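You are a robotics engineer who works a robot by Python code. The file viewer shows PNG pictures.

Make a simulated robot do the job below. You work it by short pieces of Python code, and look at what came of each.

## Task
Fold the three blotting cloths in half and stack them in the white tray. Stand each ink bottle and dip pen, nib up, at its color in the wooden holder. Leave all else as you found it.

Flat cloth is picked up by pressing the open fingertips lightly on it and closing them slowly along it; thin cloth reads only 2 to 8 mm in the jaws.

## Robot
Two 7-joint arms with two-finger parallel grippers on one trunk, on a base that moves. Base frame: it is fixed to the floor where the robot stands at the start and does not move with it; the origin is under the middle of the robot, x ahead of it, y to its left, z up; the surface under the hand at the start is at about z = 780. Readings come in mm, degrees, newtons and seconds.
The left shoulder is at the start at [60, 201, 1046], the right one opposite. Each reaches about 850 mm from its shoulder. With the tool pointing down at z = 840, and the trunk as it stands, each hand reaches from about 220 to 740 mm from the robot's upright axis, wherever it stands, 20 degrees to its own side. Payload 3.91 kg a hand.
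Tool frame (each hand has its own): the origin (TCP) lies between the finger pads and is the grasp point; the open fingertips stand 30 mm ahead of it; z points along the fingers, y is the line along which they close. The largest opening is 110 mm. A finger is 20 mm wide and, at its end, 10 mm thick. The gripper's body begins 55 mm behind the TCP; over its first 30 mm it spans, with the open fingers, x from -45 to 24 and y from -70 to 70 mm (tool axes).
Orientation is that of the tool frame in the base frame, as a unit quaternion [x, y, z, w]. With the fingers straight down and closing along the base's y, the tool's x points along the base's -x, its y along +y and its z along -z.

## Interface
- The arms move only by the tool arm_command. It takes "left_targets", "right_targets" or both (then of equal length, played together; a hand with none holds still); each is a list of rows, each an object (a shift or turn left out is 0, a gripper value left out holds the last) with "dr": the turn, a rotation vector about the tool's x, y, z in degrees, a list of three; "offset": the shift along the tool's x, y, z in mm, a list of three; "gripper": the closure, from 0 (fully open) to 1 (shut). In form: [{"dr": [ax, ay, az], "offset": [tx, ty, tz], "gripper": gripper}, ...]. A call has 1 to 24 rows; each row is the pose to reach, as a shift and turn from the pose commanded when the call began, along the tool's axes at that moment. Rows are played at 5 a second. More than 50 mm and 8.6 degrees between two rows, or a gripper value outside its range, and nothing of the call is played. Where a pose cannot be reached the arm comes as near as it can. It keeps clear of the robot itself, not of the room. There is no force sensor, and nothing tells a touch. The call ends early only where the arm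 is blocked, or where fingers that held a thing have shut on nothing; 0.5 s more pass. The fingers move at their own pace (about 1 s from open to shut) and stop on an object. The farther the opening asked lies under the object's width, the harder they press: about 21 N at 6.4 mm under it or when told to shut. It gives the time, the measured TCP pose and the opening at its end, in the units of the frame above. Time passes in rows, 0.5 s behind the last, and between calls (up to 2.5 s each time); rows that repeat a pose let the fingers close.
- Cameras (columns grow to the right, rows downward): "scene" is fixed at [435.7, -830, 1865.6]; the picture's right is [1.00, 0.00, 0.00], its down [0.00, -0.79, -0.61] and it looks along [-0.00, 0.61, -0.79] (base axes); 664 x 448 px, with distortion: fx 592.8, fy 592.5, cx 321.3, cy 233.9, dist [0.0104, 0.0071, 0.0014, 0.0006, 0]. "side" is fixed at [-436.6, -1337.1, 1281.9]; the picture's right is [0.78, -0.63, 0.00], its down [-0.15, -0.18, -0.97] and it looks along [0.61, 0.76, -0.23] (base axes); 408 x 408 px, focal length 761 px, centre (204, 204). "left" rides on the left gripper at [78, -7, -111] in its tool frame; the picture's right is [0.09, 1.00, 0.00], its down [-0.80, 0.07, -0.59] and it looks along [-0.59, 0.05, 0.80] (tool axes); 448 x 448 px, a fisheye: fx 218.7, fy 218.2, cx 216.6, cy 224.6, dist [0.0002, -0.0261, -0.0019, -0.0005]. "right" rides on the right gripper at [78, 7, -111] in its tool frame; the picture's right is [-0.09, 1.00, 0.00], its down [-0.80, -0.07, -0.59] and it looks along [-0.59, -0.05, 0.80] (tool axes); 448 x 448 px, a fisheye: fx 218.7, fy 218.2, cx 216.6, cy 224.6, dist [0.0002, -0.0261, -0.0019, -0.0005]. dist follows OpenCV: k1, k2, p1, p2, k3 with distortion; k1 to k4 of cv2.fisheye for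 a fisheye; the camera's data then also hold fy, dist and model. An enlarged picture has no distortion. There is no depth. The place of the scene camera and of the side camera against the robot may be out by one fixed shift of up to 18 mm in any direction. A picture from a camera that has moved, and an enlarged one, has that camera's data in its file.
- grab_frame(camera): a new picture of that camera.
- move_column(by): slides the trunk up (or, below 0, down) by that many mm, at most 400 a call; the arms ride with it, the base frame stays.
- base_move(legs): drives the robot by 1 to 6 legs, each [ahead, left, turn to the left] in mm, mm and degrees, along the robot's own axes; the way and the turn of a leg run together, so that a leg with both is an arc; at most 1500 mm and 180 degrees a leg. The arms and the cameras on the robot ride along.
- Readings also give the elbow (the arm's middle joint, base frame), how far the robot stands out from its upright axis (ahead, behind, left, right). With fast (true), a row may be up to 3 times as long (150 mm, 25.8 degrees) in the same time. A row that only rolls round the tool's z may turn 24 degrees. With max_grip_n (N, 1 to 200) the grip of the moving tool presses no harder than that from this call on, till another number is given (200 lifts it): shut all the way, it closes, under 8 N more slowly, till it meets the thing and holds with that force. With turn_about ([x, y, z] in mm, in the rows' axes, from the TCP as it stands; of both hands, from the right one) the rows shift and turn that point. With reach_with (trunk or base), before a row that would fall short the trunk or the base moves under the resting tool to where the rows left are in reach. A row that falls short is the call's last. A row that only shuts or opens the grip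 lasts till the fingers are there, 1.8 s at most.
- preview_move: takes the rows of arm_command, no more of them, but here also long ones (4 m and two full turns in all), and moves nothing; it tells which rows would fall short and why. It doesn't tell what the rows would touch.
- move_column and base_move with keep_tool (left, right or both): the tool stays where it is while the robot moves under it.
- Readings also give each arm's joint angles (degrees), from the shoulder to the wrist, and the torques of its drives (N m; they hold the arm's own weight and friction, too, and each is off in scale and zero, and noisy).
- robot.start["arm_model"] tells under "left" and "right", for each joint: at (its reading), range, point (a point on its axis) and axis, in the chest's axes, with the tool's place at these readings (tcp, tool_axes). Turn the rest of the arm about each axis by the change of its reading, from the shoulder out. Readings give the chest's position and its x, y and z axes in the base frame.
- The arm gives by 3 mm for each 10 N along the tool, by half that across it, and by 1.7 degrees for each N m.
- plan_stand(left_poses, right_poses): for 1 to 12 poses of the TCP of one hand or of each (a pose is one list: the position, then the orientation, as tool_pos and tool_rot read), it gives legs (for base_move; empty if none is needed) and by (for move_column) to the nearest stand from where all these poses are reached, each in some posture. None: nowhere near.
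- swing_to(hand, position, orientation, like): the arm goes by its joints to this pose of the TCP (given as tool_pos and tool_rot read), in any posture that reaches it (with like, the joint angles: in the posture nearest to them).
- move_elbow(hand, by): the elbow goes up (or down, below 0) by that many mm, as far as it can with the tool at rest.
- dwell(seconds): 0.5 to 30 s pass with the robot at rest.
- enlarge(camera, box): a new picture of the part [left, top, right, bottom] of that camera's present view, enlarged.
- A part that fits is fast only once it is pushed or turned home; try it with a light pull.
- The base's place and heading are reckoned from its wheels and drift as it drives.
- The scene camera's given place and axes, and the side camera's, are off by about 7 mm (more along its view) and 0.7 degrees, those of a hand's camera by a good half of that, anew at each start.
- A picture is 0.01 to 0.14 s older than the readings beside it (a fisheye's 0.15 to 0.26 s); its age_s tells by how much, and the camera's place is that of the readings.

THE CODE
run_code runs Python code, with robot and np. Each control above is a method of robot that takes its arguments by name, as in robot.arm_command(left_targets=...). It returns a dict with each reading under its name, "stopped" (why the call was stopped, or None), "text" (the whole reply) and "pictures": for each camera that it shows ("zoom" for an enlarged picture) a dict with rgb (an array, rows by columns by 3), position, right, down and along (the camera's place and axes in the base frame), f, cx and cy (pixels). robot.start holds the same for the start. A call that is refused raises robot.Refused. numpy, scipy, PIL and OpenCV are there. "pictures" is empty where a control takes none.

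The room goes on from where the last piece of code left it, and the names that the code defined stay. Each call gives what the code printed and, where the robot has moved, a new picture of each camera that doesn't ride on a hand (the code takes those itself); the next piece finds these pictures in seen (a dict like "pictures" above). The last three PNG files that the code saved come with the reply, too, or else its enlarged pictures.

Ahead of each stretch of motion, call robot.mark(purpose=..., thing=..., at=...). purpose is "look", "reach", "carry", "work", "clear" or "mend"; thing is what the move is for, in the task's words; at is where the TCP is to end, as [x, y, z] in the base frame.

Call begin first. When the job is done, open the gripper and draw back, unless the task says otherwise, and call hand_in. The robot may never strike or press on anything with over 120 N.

Request:
begin()

```text
The code runs in /workdir/runs/start0.
time: 0.0
left_tool_pos: [315.8, 490.1, 938.8]
left_tool_rot: [0.0, 1.0, -0.001, -0.001]
left_opening: 110.0
left_joint angles: [39.6, 11.7, -3.9, 104.8, -17.7, 50.9, -33.6]
left_joint torques: [-1.61, -11.37, 1.69, -4.65, -0.02, -0.01, -0.06]
left_elbow: [113.0, 356.0, 1342.0]
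right_tool_pos: [433.4, -101.7, 1031.0]
right_tool_rot: [0.0, 1.0, 0.0, -0.001]
right_opening: 110.0
right_joint angles: [-34.9, 24.8, -15.6, 97.4, -13.4, 66.4, 26.5]
right_joint torques: [-4.2, -7.77, 1.01, -4.45, -0.02, -0.04, -0.04]
right_elbow: [176.0, -230.0, 1362.0]
trunk travel left (down, up): [-490.0, 100.0]
robot x, y, heading: [-0.2, 2.4, 0.1]
stands out: [480.0, 290.0, 560.0, 300.0]
chest position: [1.5, 0.9, 1045.7]
chest axes: [[1.0, 0.0, -0.0014], [0.0, 1.0, -0.0009], [0.0014, 0.0009, 1.0]]
at 0 s; pictures: scene, side
```

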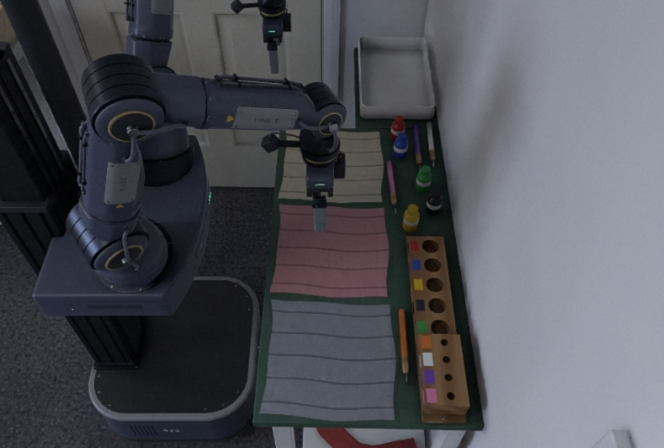

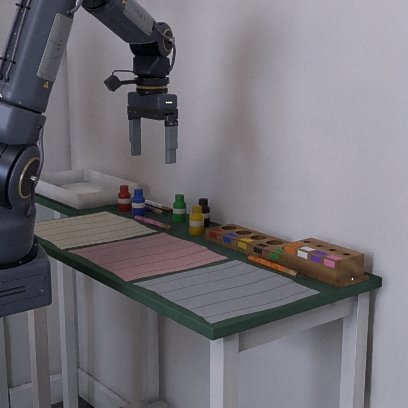

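```python
import json
print(robot.start.keys())
for k,v in robot.start.items():
    if k not in('pictures',): print(k, v if k!='text' else '')
for c,p in robot.start['pictures'].items():
    print(c,{k:v for k,v in p.items() if k!='rgb'})
from PIL import Image
def save(p,name,scale=1):
    im=Image.fromarray(np.asarray(p['rgb']).astype(np.uint8))
    if scale!=1: im=im.resize((int(im.width*scale),int(im.height*scale)),Image.LANCZOS)
    im.save(name)
z1=robot.enlarge(camera='scene',box=[360,100,480,240])
z2=robot.enlarge(camera='scene',box=[370,225,490,345])
z3=robot.enlarge(camera='scene',box=[370,310,490,430])
for z in (z1,z2,z3):
    print(z['pictures'].keys())
    p=z['pictures']['zoom']; print(p['rgb'].shape,{k:v for k,v in p.items() if k!='rgb'})
```

```text
dict_keys(['stopped', 'text', 'time', 'left_tool_pos', 'left_tool_rot', 'left_opening', 'left_joint angles', 'left_joint torques', 'left_elbow', 'right_tool_pos', 'right_tool_rot', 'right_opening', 'right_joint angles', 'right_joint torques', 'right_elbow', 'trunk travel left (down, up)', 'robot x, y, heading', 'stands out', 'chest position', 'chest axes', 'pictures', 'arm_model'])
stopped None
text 
time 0.0
left_tool_pos [315.8, 490.1, 938.8]
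left_tool_rot [0.0, 1.0, -0.001, -0.001]
left_opening 110.0
left_joint angles [39.6, 11.7, -3.9, 104.8, -17.7, 50.9, -33.6]
left_joint torques [-1.61, -11.37, 1.69, -4.65, -0.02, -0.01, -0.06]
left_elbow [113.0, 356.0, 1342.0]
right_tool_pos [433.4, -101.7, 1031.0]
right_tool_rot [0.0, 1.0, 0.0, -0.001]
right_opening 110.0
right_joint angles [-34.9, 24.8, -15.6, 97.4, -13.4, 66.4, 26.5]
right_joint torques [-4.2, -7.77, 1.01, -4.45, -0.02, -0.04, -0.04]
right_elbow [176.0, -230.0, 1362.0]
trunk travel left (down, up) [-490.0, 100.0]
robot x, y, heading [-0.2, 2.4, 0.1]
stands out [480.0, 290.0, 560.0, 300.0]
chest position [1.5, 0.9, 1045.7]
chest axes [[1.0, 0.0, -0.0014], [0.0, 1.0, -0.0009], [0.0014, 0.0009, 1.0]]
arm_model {'left': {'at': [39.58, 11.68, -3.85, 104.84, -17.71, 50.9, -33.57], 'range': [[-129.0, 129.0], [-84.0, 118.0], [-147.0, 147.0], [2.0, 152.0], [-164.0, 164.0], [-115.0, 115.0], [-172.0, 172.0]], 'point': [[58.7, 145.5, -150.8], [58.5, 200.5, 0.5], [74.2, 246.8, 89.3], [110.8, 354.7, 296.7], [175.5, 397.5, 233.8], [312.9, 488.5, 100.1], [313.0, 488.5, 30.1]], 'axis': [[-0.0013, 0.3421, 0.9397], [-0.6368, 0.7242, -0.2646], [-0.1548, -0.4562, -0.8763], [-0.6861, 0.6879, -0.2369], [-0.6475, -0.4288, 0.6299], [-0.5527, 0.8334, -0.0008], [-0.0012, 0.0001, 1.0]], 'slides': [False, False, False, False, False, False, False], 'tcp': [313.1, 488.5, -104.9], 'tool_axes': [[-1.0, 0.0002, -0.0012], [0.0003, 1.0, -0.0001], [0.0012, -0.0001, -1.0]]}, 'right': {'at': [-34.93, 24.81, -15.62, 97.36, -13.4, 66.36, 26.5], 'range': [[-129.0, 129.0], [-84.0, 118.0], [-147.0, 147.0], [2.0, 152.0], [-164.0, 164.0], [-115.0, 115.0], [-172.0, 172.0]], 'point': [[58.7, -147.0, -151.0], [58.5, -202.3, 0.1], [93.3, -211.1, 95.0], [174.3, -231.5, 316.3], [256.2, -190.6, 276.4],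 [430.2, -103.7, 191.6], [430.3, -103.6, 121.6]], 'axis': [[0.0013, 0.3437, -0.9391], [-0.573, 0.7699, 0.281], [0.3427, -0.0863, 0.9355], [-0.3514, 0.9117, 0.2129], [0.8201, 0.4095, -0.3997], [-0.4465, 0.8948, 0.0005], [0.0011, 0.0011, -1.0]], 'slides': [False, False, False, False, False, False, False], 'tcp': [430.4, -103.5, -13.4], 'tool_axes': [[-1.0, -0.0004, -0.0011], [-0.0004, 1.0, 0.0011], [0.0011, 0.0011, -1.0]]}}
scene {'position': array([ 435.7, -830. , 1865.6]), 'right': array([1.    , 0.0041, 0.    ]), 'down': array([ 0.0032, -0.7904, -0.6126]), 'along': array([-0.0025,  0.6126, -0.7904]), 'f': 592.8, 'cx': 321.3, 'cy': 233.9, 'fy': 592.5, 'dist': array([0.0104, 0.0071, 0.0014, 0.0006, 0.    ]), 'model': 'radial', 'age_s': 0.105}
right {'position': array([ 354.9,  -94.6, 1141.9]), 'right': array([8.830e-02, 9.961e-01, 2.000e-04]), 'down': array([ 0.8016, -0.0712,  0.5937]), 'along': array([ 0.5914, -0.0524, -0.8047]), 'f': 218.7, 'cx': 216.6, 'cy': 224.6, 'fy': 218.2, 'dist': array([ 0.0002, -0.0261, -0.0019, -0.0005]), 'model': 'fisheye', 'age_s': 0.259}
left {'position': array([ 237.7,  483. , 1050.5]), 'right': array([-0.0871,  0.9962, -0.001 ]), 'down': array([0.8016, 0.0706, 0.5938]), 'along': array([ 0.5915,  0.051 , -0.8047]), 'f': 218.7, 'cx': 216.6, 'cy': 224.6, 'fy': 218.2, 'dist': array([ 0.0002, -0.0261, -0.0019, -0.0005]), 'model': 'fisheye', 'age_s': 0.253}
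side {'position': array([ -436.6, -1337.1,  1281.9]), 'right': array([ 0.7771, -0.6294,  0.    ]), 'down': array([-0.1454, -0.1795, -0.9729]), 'along': array([ 0.6124,  0.7561, -0.231 ]), 'f': 761.3, 'cx': 204.0, 'cy': 204.0, 'age_s': 0.081}
dict_keys(['zoom'])
(447, 664, 3) {'position': array([ 435.7, -830. , 1865.6]), 'right': array([1.    , 0.0041, 0.    ]), 'down': array([ 0.0032, -0.7904, -0.6126]), 'along': array([-0.0025,  0.6126, -0.7904]), 'f': 1890.8, 'cx': 17.5, 'cy': 427.3, 'age_s': 0.105}
dict_keys(['zoom'])
(447, 664, 3) {'position': array([ 435.7, -830. , 1865.6]), 'right': array([1.    , 0.0041, 0.    ]), 'down': array([ 0.0032, -0.7904, -0.6126]), 'along': array([-0.0025,  0.6126, -0.7904]), 'f': 2208.6, 'cx': -72.6, 'cy': 33.4, 'age_s': 0.105}
dict_keys(['zoom'])
(447, 664, 3) {'position': array([ 435.7, -830. , 1865.6]), 'right': array([1.    , 0.0041, 0.    ]), 'down': array([ 0.0032, -0.7904, -0.6126]), 'along': array([-0.0025,  0.6126, -0.7904]), 'f': 2213.2, 'cx': -73.0, 'cy': -283.7, 'age_s': 0.105}
at 0 s; pictures: 002_zoom.png, 003_zoom.png, 004_zoom.png
```

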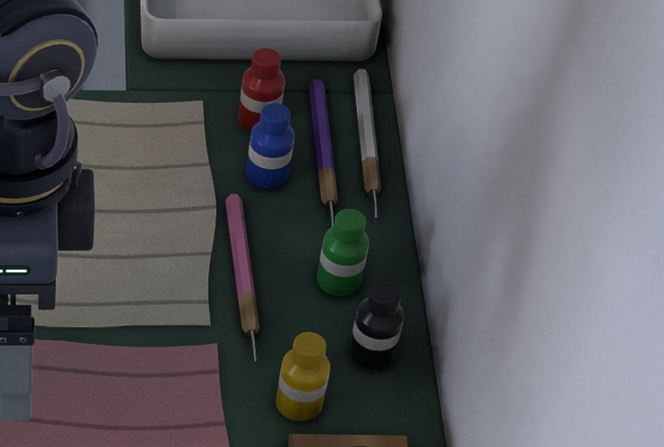

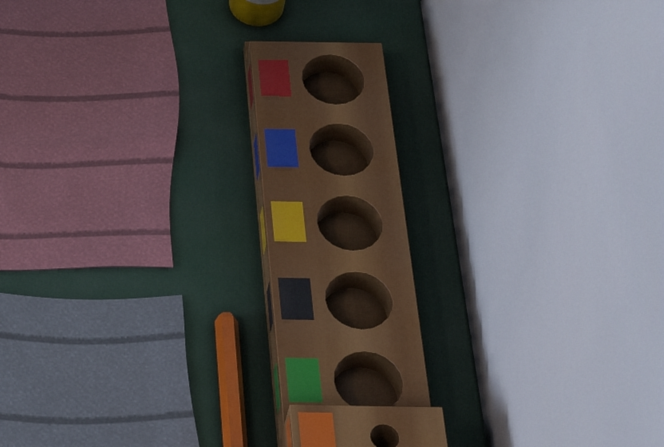

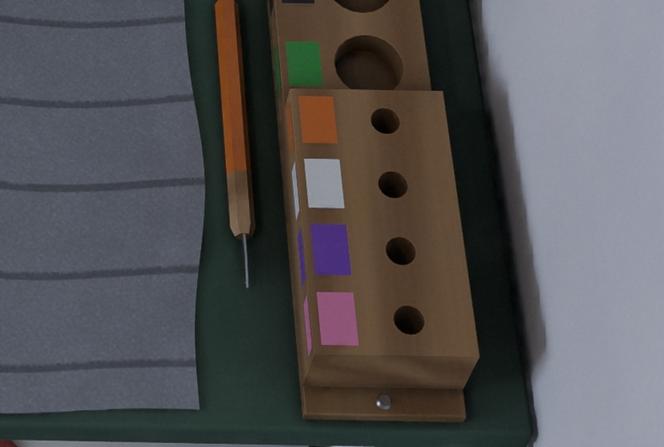

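```python
S0=robot.start['pictures']
Z={'s1':z1['pictures']['zoom'],'s2':z2['pictures']['zoom'],'s3':z3['pictures']['zoom']}
a=robot.enlarge(camera='side',box=[100,165,240,260])['pictures']['zoom']; Z['d1']=a
b=robot.enlarge(camera='side',box=[240,210,380,305])['pictures']['zoom']; Z['d2']=b
L0=robot.grab_frame(camera='left')['pictures']['left']
R0=robot.grab_frame(camera='right')['pictures']['right']
im=Image.new('RGB',(1792,896))
im.paste(Image.fromarray(L0['rgb']).resize((896,896),Image.LANCZOS),(0,0))
im.paste(Image.fromarray(R0['rgb']).resize((896,896),Image.LANCZOS),(896,0))
save(a,'a.png',2);save(b,'b.png',2)
im.save('hands.png')
for p in (a,b): print(p['rgb'].shape,{k:v for k,v in p.items() if k!='rgb'})
```

```text
(408, 408, 3) {'position': array([ -436.6, -1337.1,  1281.9]), 'right': array([ 0.7771, -0.6294,  0.    ]), 'down': array([-0.1454, -0.1795, -0.9729]), 'along': array([ 0.6124,  0.7561, -0.231 ]), 'f': 2218.8, 'cx': 303.1, 'cy': 179.2, 'age_s': 0.081}
(408, 408, 3) {'position': array([ -436.6, -1337.1,  1281.9]), 'right': array([ 0.7771, -0.6294,  0.    ]), 'down': array([-0.1454, -0.1795, -0.9729]), 'along': array([ 0.6124,  0.7561, -0.231 ]), 'f': 2218.8, 'cx': -104.9, 'cy': 48.1, 'age_s': 0.081}
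at 0 s; pictures: a.png, b.png, hands.png
```

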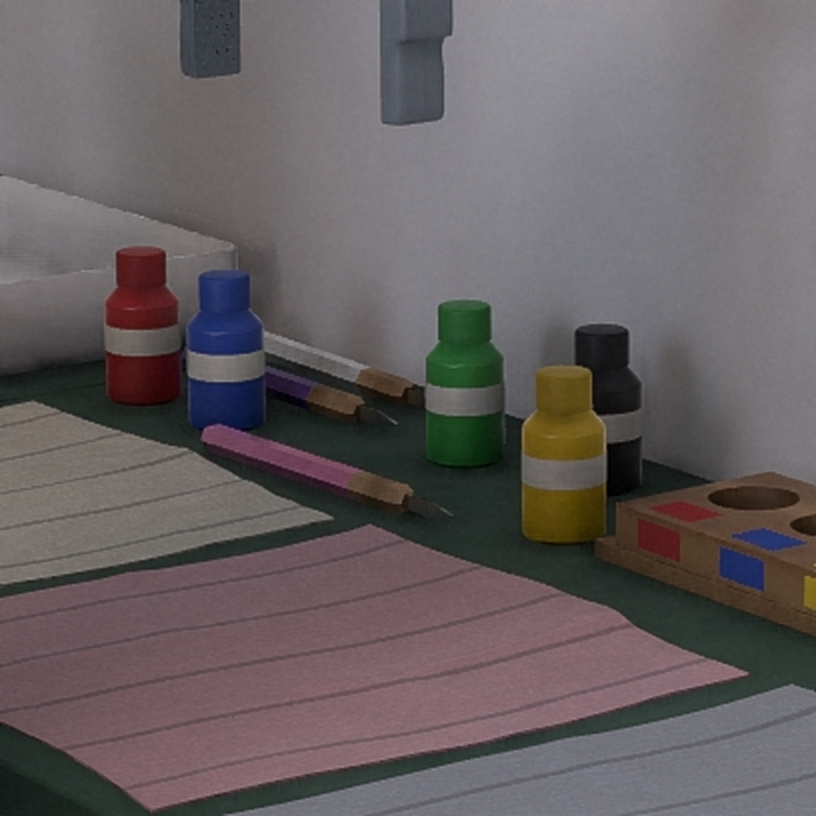

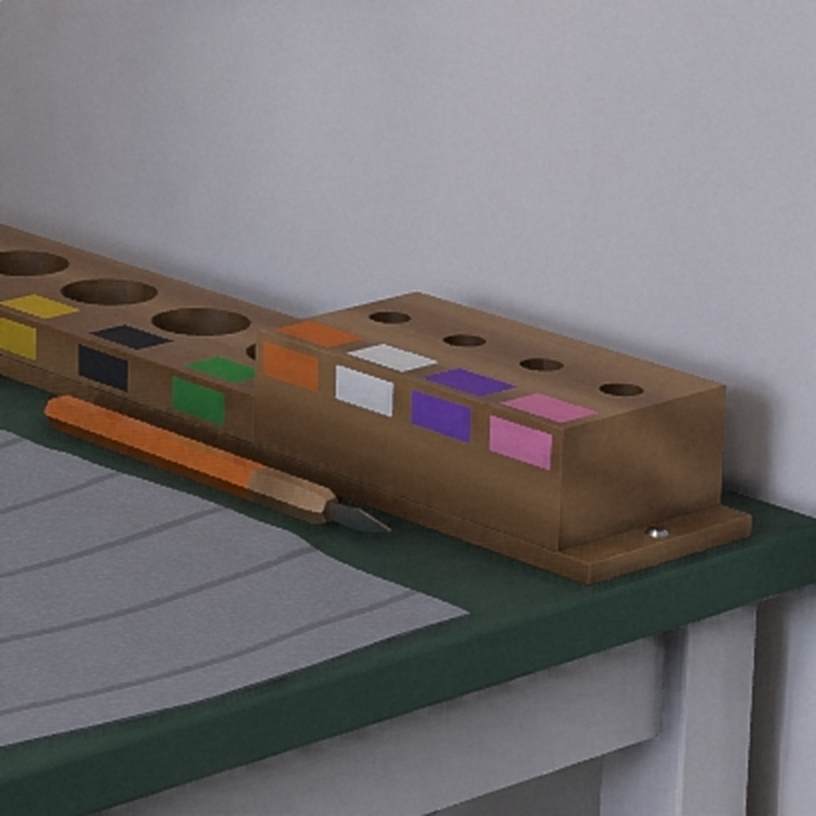

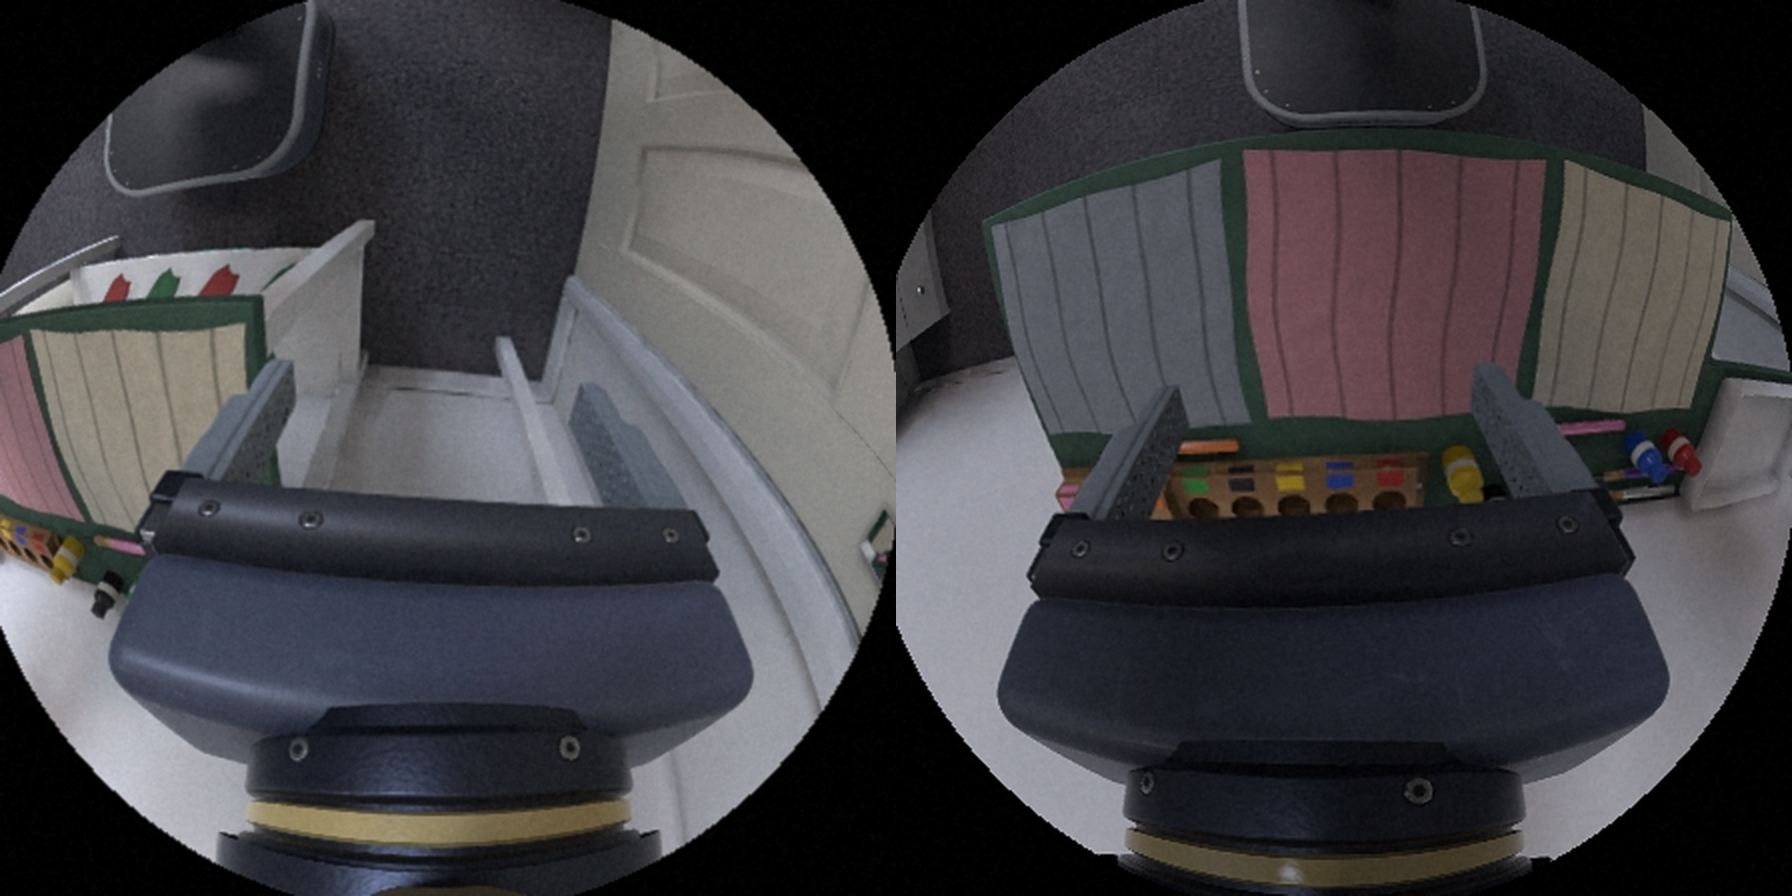

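```python
import cv2
from scipy.spatial.transform import Rotation as Rot
def ray(p,u,v):
    f=p['f']; fy=p.get('fy',f); m=p.get('model')
    K=np.array([[f,0,p['cx']],[0,fy,p['cy']],[0,0,1.]])
    pt=np.array([[[u,v]]],float)
    if m=='fisheye':
        xd=(u-p['cx'])/f; yd=(v-p['cy'])/fy; rd=np.hypot(xd,yd); k=p['dist']; th=rd
        for _ in range(30):
            g=th*(1+k[0]*th**2+k[1]*th**4+k[2]*th**6+k[3]*th**8)-rd
            dg=1+3*k[0]*th**2+5*k[1]*th**4+7*k[2]*th**6+9*k[3]*th**8
            th-=g/dg
        c=np.array([np.sin(th)*xd/max(rd,1e-9),np.sin(th)*yd/max(rd,1e-9),np.cos(th)])
    elif m=='radial':
        x,y=cv2.undistortPoints(pt,K,np.array(p['dist']))[0,0]; c=np.array([x,y,1.])
    else: c=np.array([(u-p['cx'])/f,(v-p['cy'])/fy,1.])
    d=c[0]*np.array(p['right'])+c[1]*np.array(p['down'])+c[2]*np.array(p['along'])
    return np.array(p['position'],float),d/np.linalg.norm(d)
def onz(p,u,v,z=780):
    o,d=ray(p,u,v); return o+d*(z-o[2])/d[2]
def proj(p,X):
    X=np.array(X,float)-p['position']; c=np.array([X@p['right'],X@p['down'],X@p['along']])
    f=p['f']; fy=p.get('fy',f); m=p.get('model')
    if m=='fisheye':
        r=np.hypot(c[0],c[1]); th=np.arctan2(r,c[2]); k=p['dist']
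        td=th*(1+k[0]*th**2+k[1]*th**4+k[2]*th**6+k[3]*th**8)
        return np.array([p['cx']+f*td*c[0]/r,p['cy']+fy*td*c[1]/r])
    x,y=c[0]/c[2],c[1]/c[2]
    if m=='radial':
        k1,k2,p1,p2,k3=p['dist']; r2=x*x+y*y; s=1+k1*r2+k2*r2*r2+k3*r2**3
        x,y=x*s+2*p1*x*y+p2*(r2+2*x*x),y*s+p1*(r2+2*y*y)+2*p2*x*y
    return np.array([p['cx']+f*x,p['cy']+fy*y])
def tri(*obs):
    A=np.zeros((3,3));b=np.zeros(3);rs=[]
    for p,u,v in obs:
        o,d=ray(p,u,v);M=np.eye(3)-np.outer(d,d);A+=M;b+=M@o;rs.append((o,M))
    X=np.linalg.solve(A,b); return X,[round(float(np.linalg.norm(M@(X-o))),1) for o,M in rs]
np.set_printoptions(precision=1,suppress=True)
Z['tray']=robot.enlarge(camera='scene',box=[330,25,460,135])['pictures']['zoom']
Z['c12']=robot.enlarge(camera='scene',box=[255,120,420,305])['pictures']['zoom']
Z['c3']=robot.enlarge(camera='scene',box=[245,285,420,440])['pictures']['zoom']
save(Z['tray'],'a.png',2);save(Z['c12'],'b.png',2);save(Z['c3'],'c.png',2)
```

```text
at 0 s; pictures: a.png, b.png, c.png
```

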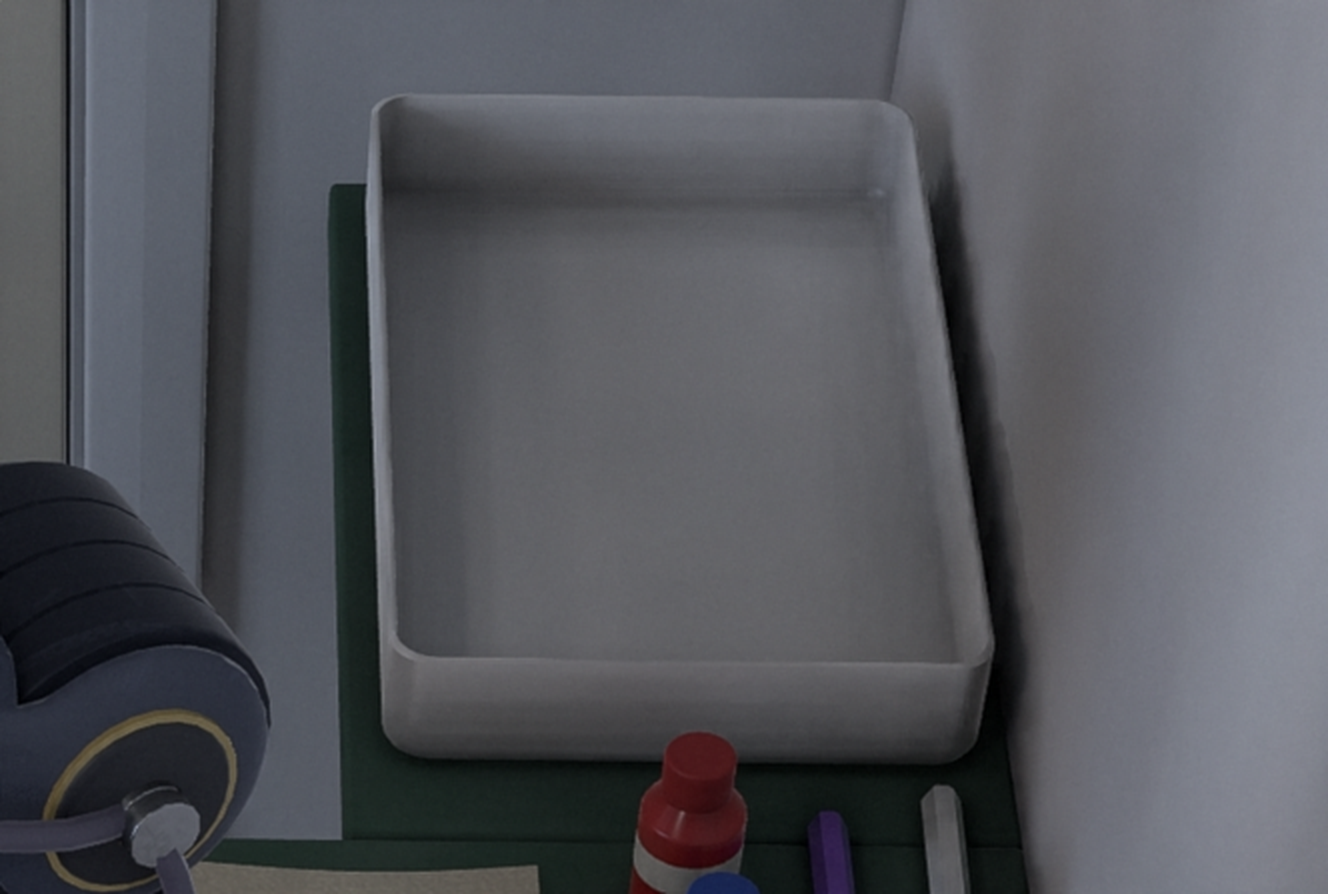

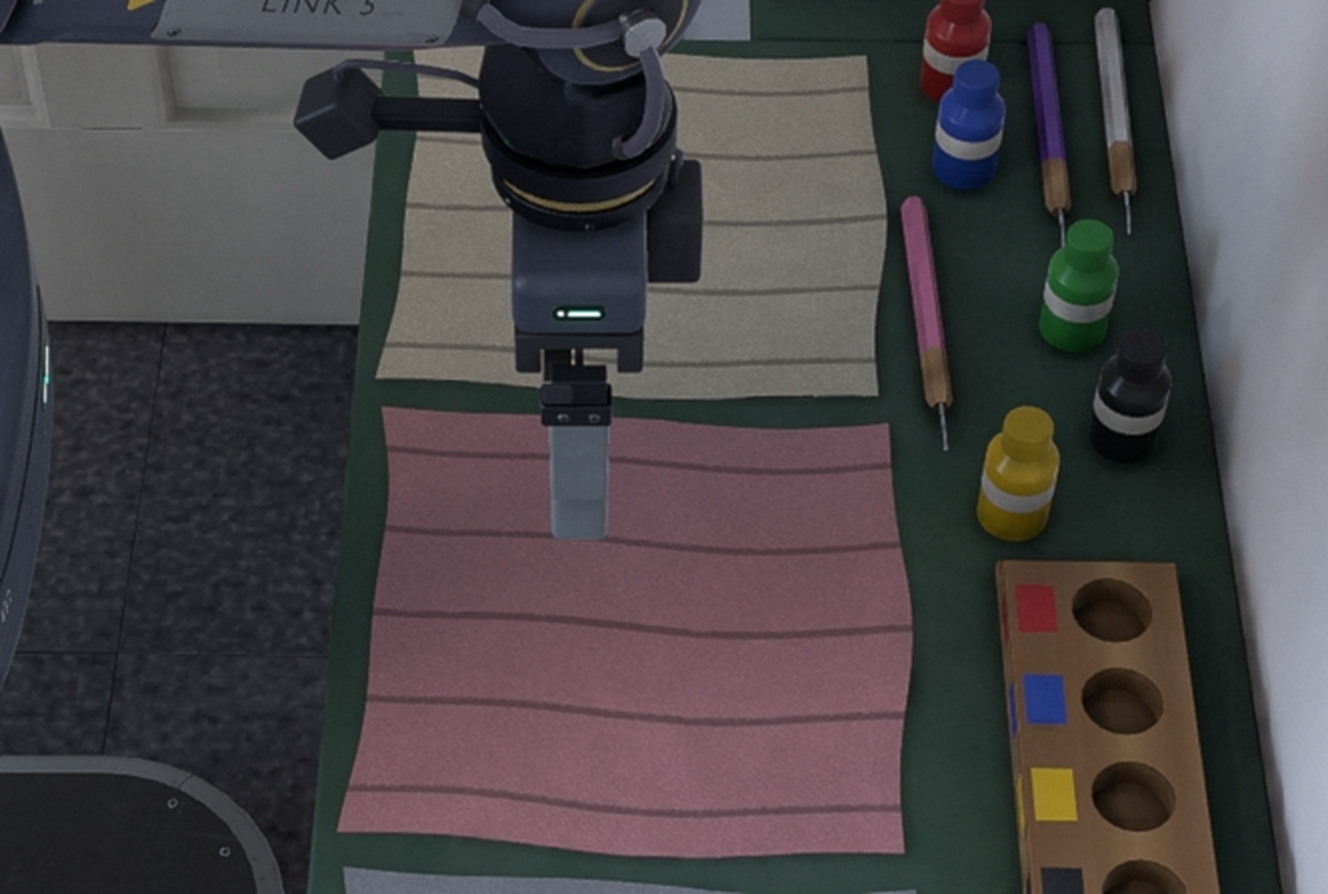

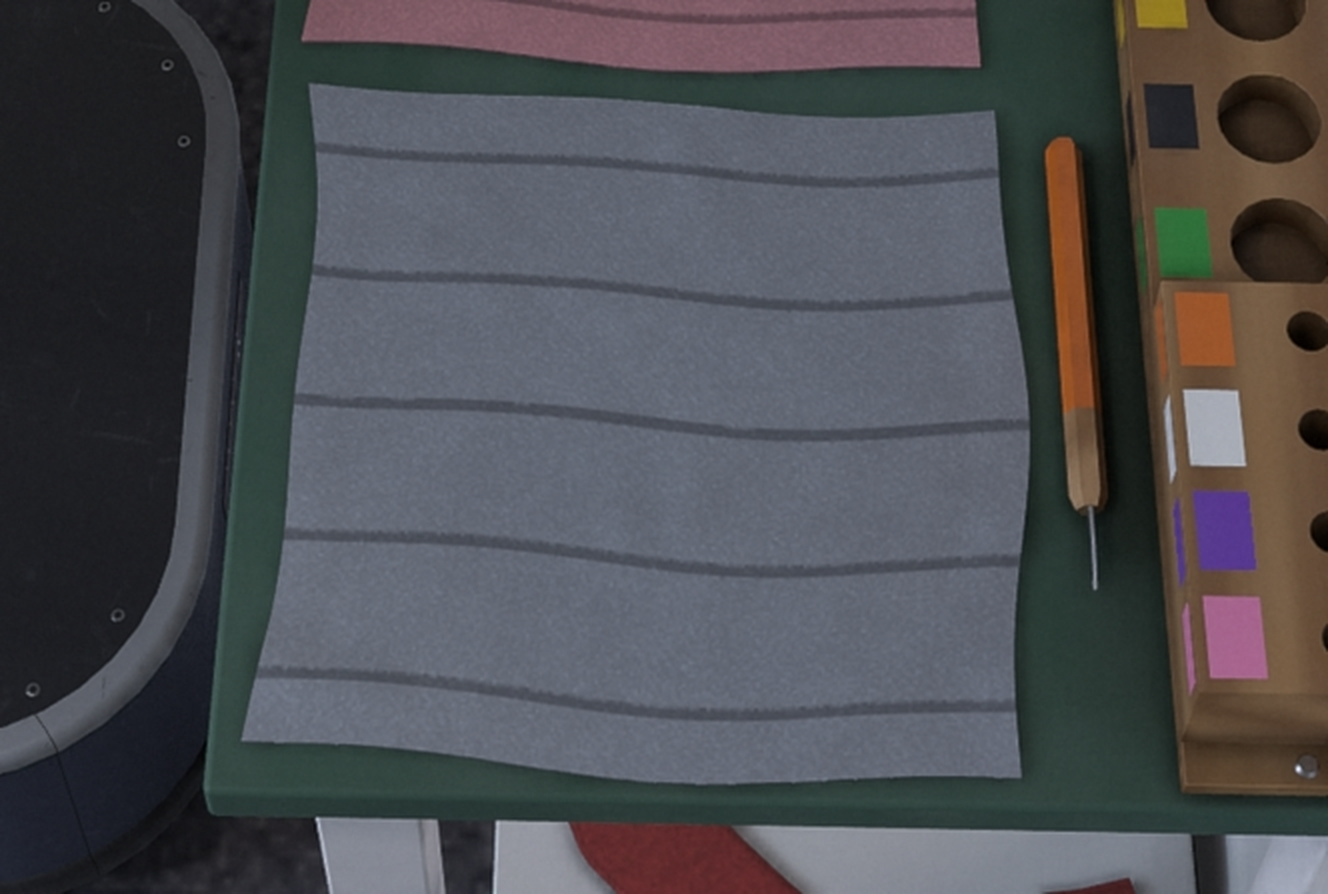

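```python
def z2p(name,u,v,z=780,s=2): return onz(Z[name],(u+.5)/s-.5,(v+.5)/s-.5,z)
print('grey',[z2p('c3',*q) for q in [(309,84),(995,111),(1021,777),(241,741)]])
print('pink',[z2p('c12',*q) for q in [(382,407),(889,423),(904,853),(338,831)]])
print('beige',[z2p('c12',*q) for q in [(414,50),(866,56),(878,395),(377,378)]])
print('table corner',z2p('c3',205,790),z2p('tray',330,185),z2p('tray',342,838),z2p('tray',1022,848))
print('tray bottom', z2p('tray',400,755),z2p('tray',970,762))
for zz in (820,830,840): print('rim',zz,[z2p('tray',*q,z=zz) for q in [(372,97),(910,100),(995,662),(385,657)]])
h=lambda u,v:((u+.5)/2-.5,(v+.5)/2-.5)
# triangulation
print('pink corner far-right',tri((Z['c12'],*h(904,853)),(Z['d1'],*h(748,673))), tri((Z['c12'],*h(904,853)),(R0,*h(1266-896,418))))
print('pink corner far-left',tri((Z['c12'],*h(889,423)),(Z['d1'],*h(371,526))))
print('pink corner near-right',tri((Z['c12'],*h(338,831)),(Z['d1'],*h(153,810))), tri((Z['c12'],*h(338,831)),(R0,*h(1243-896,151))))
print('grey far right',tri((Z['c3'],*h(1021,777)),(Z['d2'],*h(471,612))))
print('R0 pink',[onz(R0,*h(u-896,v)) for u,v in [(1547,160),(1266,418),(1243,151)]])
print('R0 grey',[onz(R0,*h(u-896,v)) for u,v in [(1220,159),(1251,423),(1053,434),(993,226)]])
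print('R0 beige',[onz(R0,*h(u-896,v)) for u,v in [(1565,160),(1729,222),(1691,408),(1534,408)]])
print('L0 beige',[onz(L0,*h(u,v)) for u,v in [(30,331),(246,323)]])
# bottle tops
for n,a,b in [('red',(266,58),(140,252)),('blue',(276,113),(224,275)),('green',(350,220),(464,306)),('black',(385,294),(602,330)),('yellow',(309,344),(564,372))]:
    print(n,tri((Z['s1'],*a),(Z['d1'],*h(*b))))
for n,a,b in [('orange',(385,121),(389,317)),('white',(393,185),(465,341)),('purple',(400,251),(542,365)),('pink',(409,320),(621,389))]:
    print(n,tri((Z['s3'],*a),(Z['d2'],*h(*b))))
print('red hole',tri((Z['s2'],333,79),(Z['d1'],*h(753,497))))
print('yel hole',tri((Z['s2'],350,222),(Z['d2'],*h(109,292))))
print('blk hole',tri((Z['s2'],358,300),(Z['d2'],*h(201,321))))
```

```text
grey [array([ 325.7, -166. ,  780. ]), array([ 578.1, -176.5,  780. ]), array([ 569.9, -425.4,  780. ]), array([ 317.5, -414.6,  780. ])]
pink [array([329.8, 101.9, 780. ]), array([582.3,  92.4, 780. ]), array([ 573.7, -157.5,  780. ]), array([ 322.1, -147.1,  780. ])]
beige [array([335.1, 362.7, 780. ]), array([585.7, 358.9, 780. ]), array([577.9, 110.8, 780. ]), array([326.4, 121.1, 780. ])]
table corner [ 307.1 -430.8  780. ] [528.8 733.5 780. ] [522.1 371.9 780. ] [746.6 368.  780. ]
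tray bottom [542.9 413.  780. ] [734.1 410.3 780. ]
rim 820 [array([542.5, 730.5, 820. ]), array([741.4, 729.4, 820. ]), array([736.8, 413.8, 820. ]), array([535.8, 415.4, 820. ])]
rim 830 [array([541.5, 715.5, 830. ]), array([738.5, 714.5, 830. ]), array([734. , 401.9, 830. ]), array([534.8, 403.5, 830. ])]
rim 840 [array([540.4, 700.6, 840. ]), array([735.6, 699.6, 840. ]), array([731.1, 390. , 840. ]), array([533.9, 391.6, 840. ])]
pink corner far-right (array([ 572.2, -170.9,  799.4]), [1.5, 1.5]) (array([ 568.5, -171.6,  799. ]), [3.4, 3.4])
pink corner far-left (array([580.4,  72.9, 800.9]), [1.7, 1.7])
pink corner near-right (array([ 324.2, -158.5,  797.5]), [0.4, 0.4]) (array([ 325.7, -157. ,  795.8]), [2.0, 2.0])
grey far right (array([ 569.3, -434.4,  797.5]), [2.8, 2.8])
R0 pink [array([336.9,  89.1, 780. ]), array([ 576.6, -177.2,  780. ]), array([ 326.5, -159.8,  780. ])]
R0 grey [array([ 329.8, -178.9,  780. ]), array([ 581. , -193.3,  780. ]), array([ 569.8, -436.7,  780. ]), array([ 318.6, -423.8,  780. ])]
R0 beige [array([333.9, 107.5, 780. ]), array([345.5, 352.8, 780. ]), array([595.8, 344. , 780. ]), array([586. ,  97.5, 780. ])]
L0 beige [array([333.3, 117.1, 780. ]), array([340. , 362.5, 780. ])]
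red (array([626.8, 309.6, 868.9]), [0.8, 0.8])
blue (array([629.7, 247.3, 868.5]), [0.8, 0.8])
green (array([675. , 133.9, 868.2]), [1.4, 1.4])
black (array([692.3,  61.8, 868.1]), [1.4, 1.4])
yellow (array([634.8,  15.4, 867.7]), [1.8, 1.8])
orange (array([ 668.4, -303. ,  847.2]), [2.4, 2.4])
white (array([ 668.3, -338.5,  846.7]), [2.8, 2.8])
purple (array([ 667.6, -373.9,  846.6]), [3.1, 3.1])
pink (array([ 667.3, -409. ,  846.4]), [2.9, 2.9])
red hole (array([671.5, -58.1, 825.1]), [1.8, 1.8])
yel hole (array([ 670.8, -157.3,  823.8]), [2.4, 2.4])
blk hole (array([ 669.4, -208.2,  824.2]), [2.5, 2.5])
at 0 s; pictures: none, as the robot has not moved
```

```python
Z['sR']=robot.enlarge(camera='scene',box=[280,165,360,240])['pictures']['zoom']
Z['sL']=robot.enlarge(camera='scene',box=[235,5,315,80])['pictures']['zoom']
Z['dR']=robot.enlarge(camera='side',box=[110,90,190,170])['pictures']['zoom']
im=Image.new('RGB',(1328+894,894))
def up(p,s=2): return Image.fromarray(p['rgb']).resize((p['rgb'].shape[1]*s,p['rgb'].shape[0]*s),Image.LANCZOS)
save(Z['sR'],'a.png',2);save(Z['sL'],'b.png',2);save(Z['dR'],'c.png',2)
sc=S0['scene'];sd=S0['side']
print('door bottom',onz(sc,230,186,0),onz(sc,265,187,0))
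print('L0 floor corner',onz(L0,*h(545,400),0), 'baseboard',onz(L0,*h(370,366),0),onz(L0,*h(500,378),0),'door',onz(L0,*h(608,20),0),onz(L0,*h(578,280),0))
print('base front',onz(R0,*h(1370-896,125),250),onz(sc,259,330,250))
for nm,P in (('R',[433.4,-101.7,1031]),('L',[315.8,490.1,938.8])):
    for k in ('sR','sL','dR'):
        print(nm,k,[ (proj(Z[k],np.array(P)+[dx,dy,-30])*2+.5) for dx,dy in [(-10,-65),(10,-65),(-10,55),(10,55)]])
```

```text
door bottom [ 40.8 872.1  -0. ] [189.9 866.9   0. ]
L0 floor corner [808.4 847.1   0. ] baseboard [748.4 356.6   0. ] [753.8 707.    0. ] door [-297.3  852.3    0. ] [453.3 862.    0. ]
base front [257.2  -9.5 250. ] [241.3  49.1 250. ]
R sR [array([617.7, 855.7]), array([747.2, 856.1]), array([624.6, 278.2]), array([745.9, 278.6])]
R sL [array([1154.7, 2766.6]), array([1284.5, 2767. ]), array([1161.7, 2187.8]), array([1283.2, 2188.2])]
R dR [array([599.8, 838. ]), array([683.9, 825.5]), array([246.4, 750.1]), array([328.4, 739. ])]
L sR [array([  102.7, -1058.2]), array([  195.2, -1058. ]), array([  131.4, -1390.3]), array([  219.6, -1390.1])]
L sL [array([638.6, 848.4]), array([731.3, 848.6]), array([667.4, 515.5]), array([755.8, 515.7])]
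L dR [array([-1247. ,   909.3]), array([-1168.7,   899. ]), array([-1443.7,   835.9]), array([-1367.8,   826.5])]
at 0 s; pictures: a.png, b.png, c.png
```

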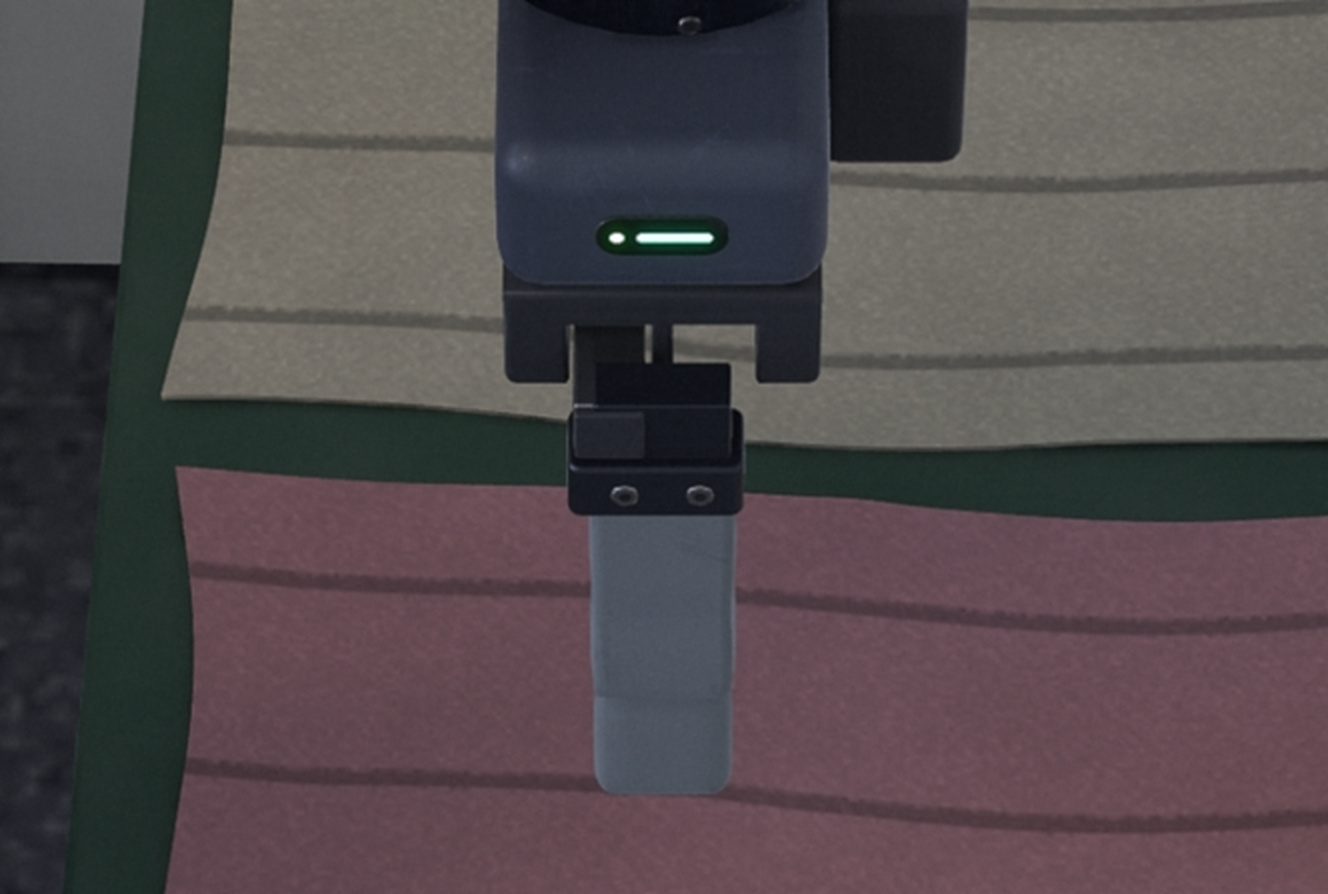

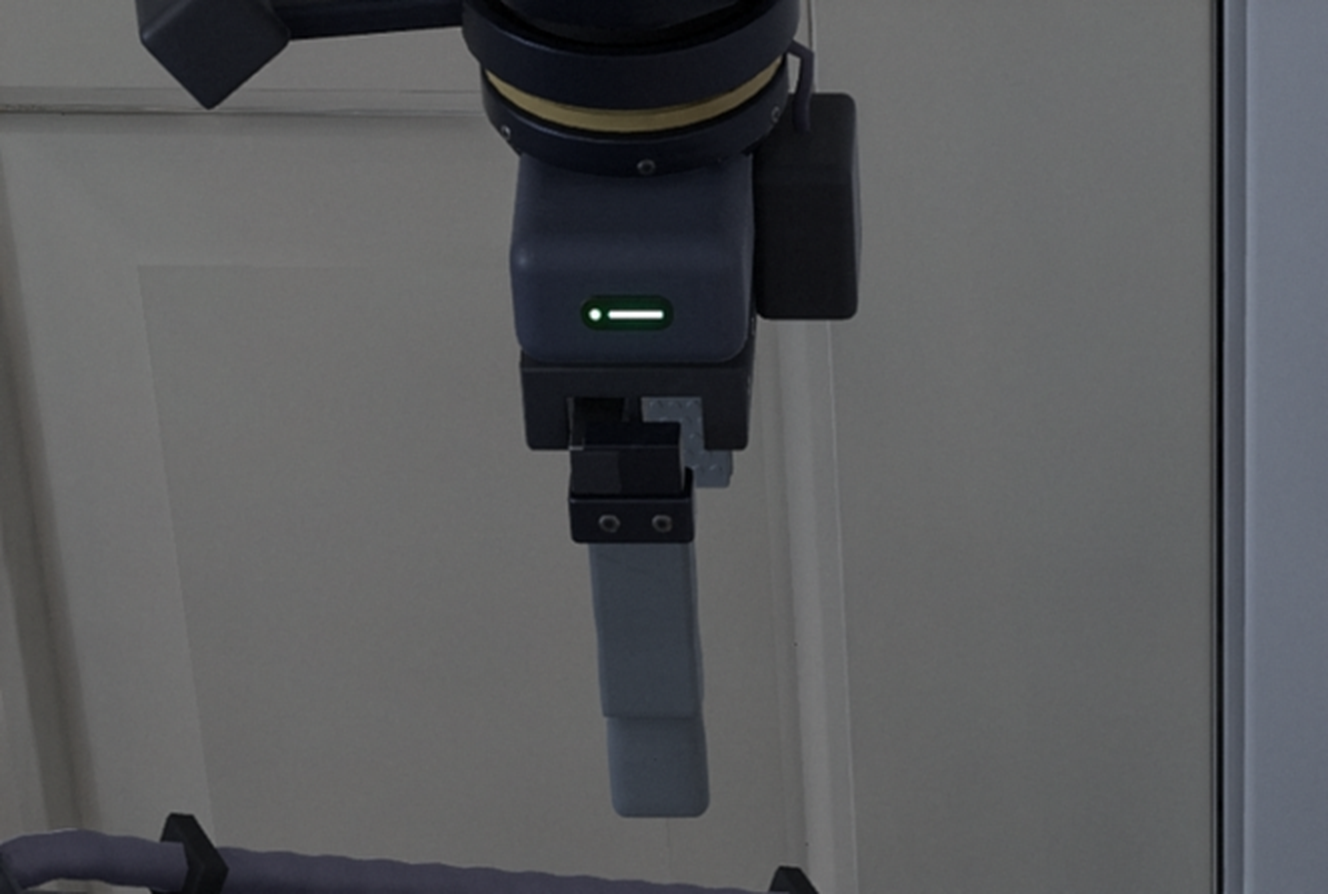

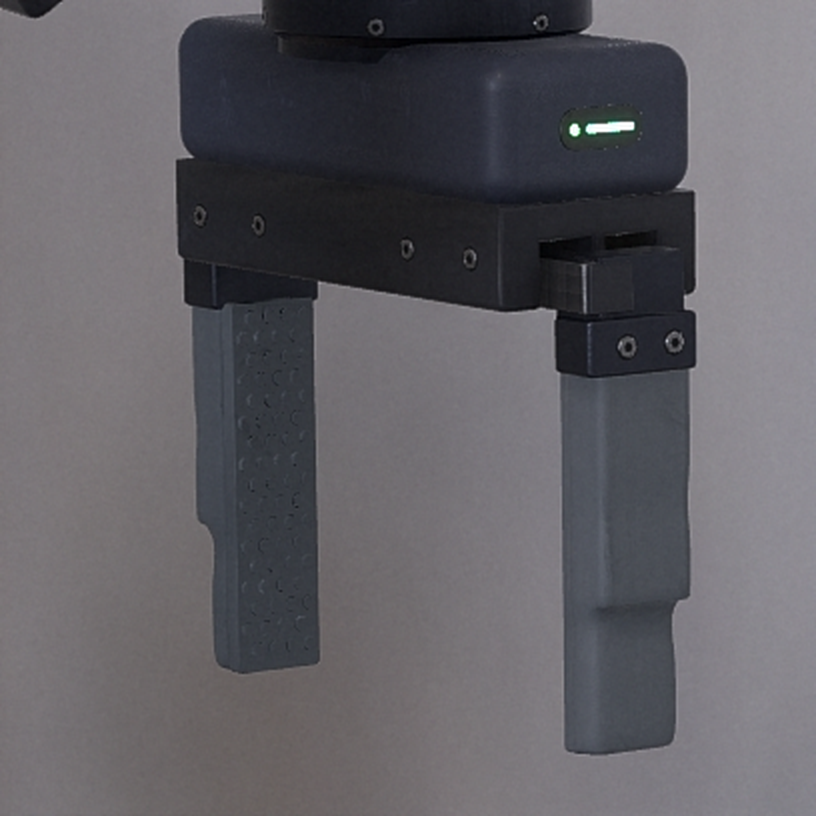

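```python
Z['r1']=robot.enlarge(camera='right',box=[125,170,285,270])['pictures']['zoom']
Z['r2']=robot.enlarge(camera='right',box=[300,160,420,270])['pictures']['zoom']
Z['r3']=robot.enlarge(camera='right',box=[140,50,350,120])['pictures']['zoom']
for k,n in zip(('r1','r2','r3'),'abc'):
    save(Z[k],n+'.png',2); print({a:b for a,b in Z[k].items() if a!='rgb'},Z[k]['rgb'].shape)
```

```text
{'position': array([ 354.9,  -94.6, 1141.9]), 'right': array([0.1, 1. , 0. ]), 'down': array([ 0.8, -0.1,  0.6]), 'along': array([ 0.6, -0.1, -0.8]), 'f': 568.9, 'cx': 259.5, 'cy': 237.5, 'age_s': 0.259} (448, 448, 3)
{'position': array([ 354.9,  -94.6, 1141.9]), 'right': array([0.1, 1. , 0. ]), 'down': array([ 0.8, -0.1,  0.6]), 'along': array([ 0.6, -0.1, -0.8]), 'f': 407.5, 'cx': -163.9, 'cy': 255.1, 'age_s': 0.259} (448, 448, 3)
{'position': array([ 354.9,  -94.6, 1141.9]), 'right': array([0.1, 1. , 0. ]), 'down': array([ 0.8, -0.1,  0.6]), 'along': array([ 0.6, -0.1, -0.8]), 'f': 292.9, 'cx': 144.6, 'cy': 499.5, 'age_s': 0.259} (448, 448, 3)
at 0 s; pictures: a.png, b.png, c.png
```

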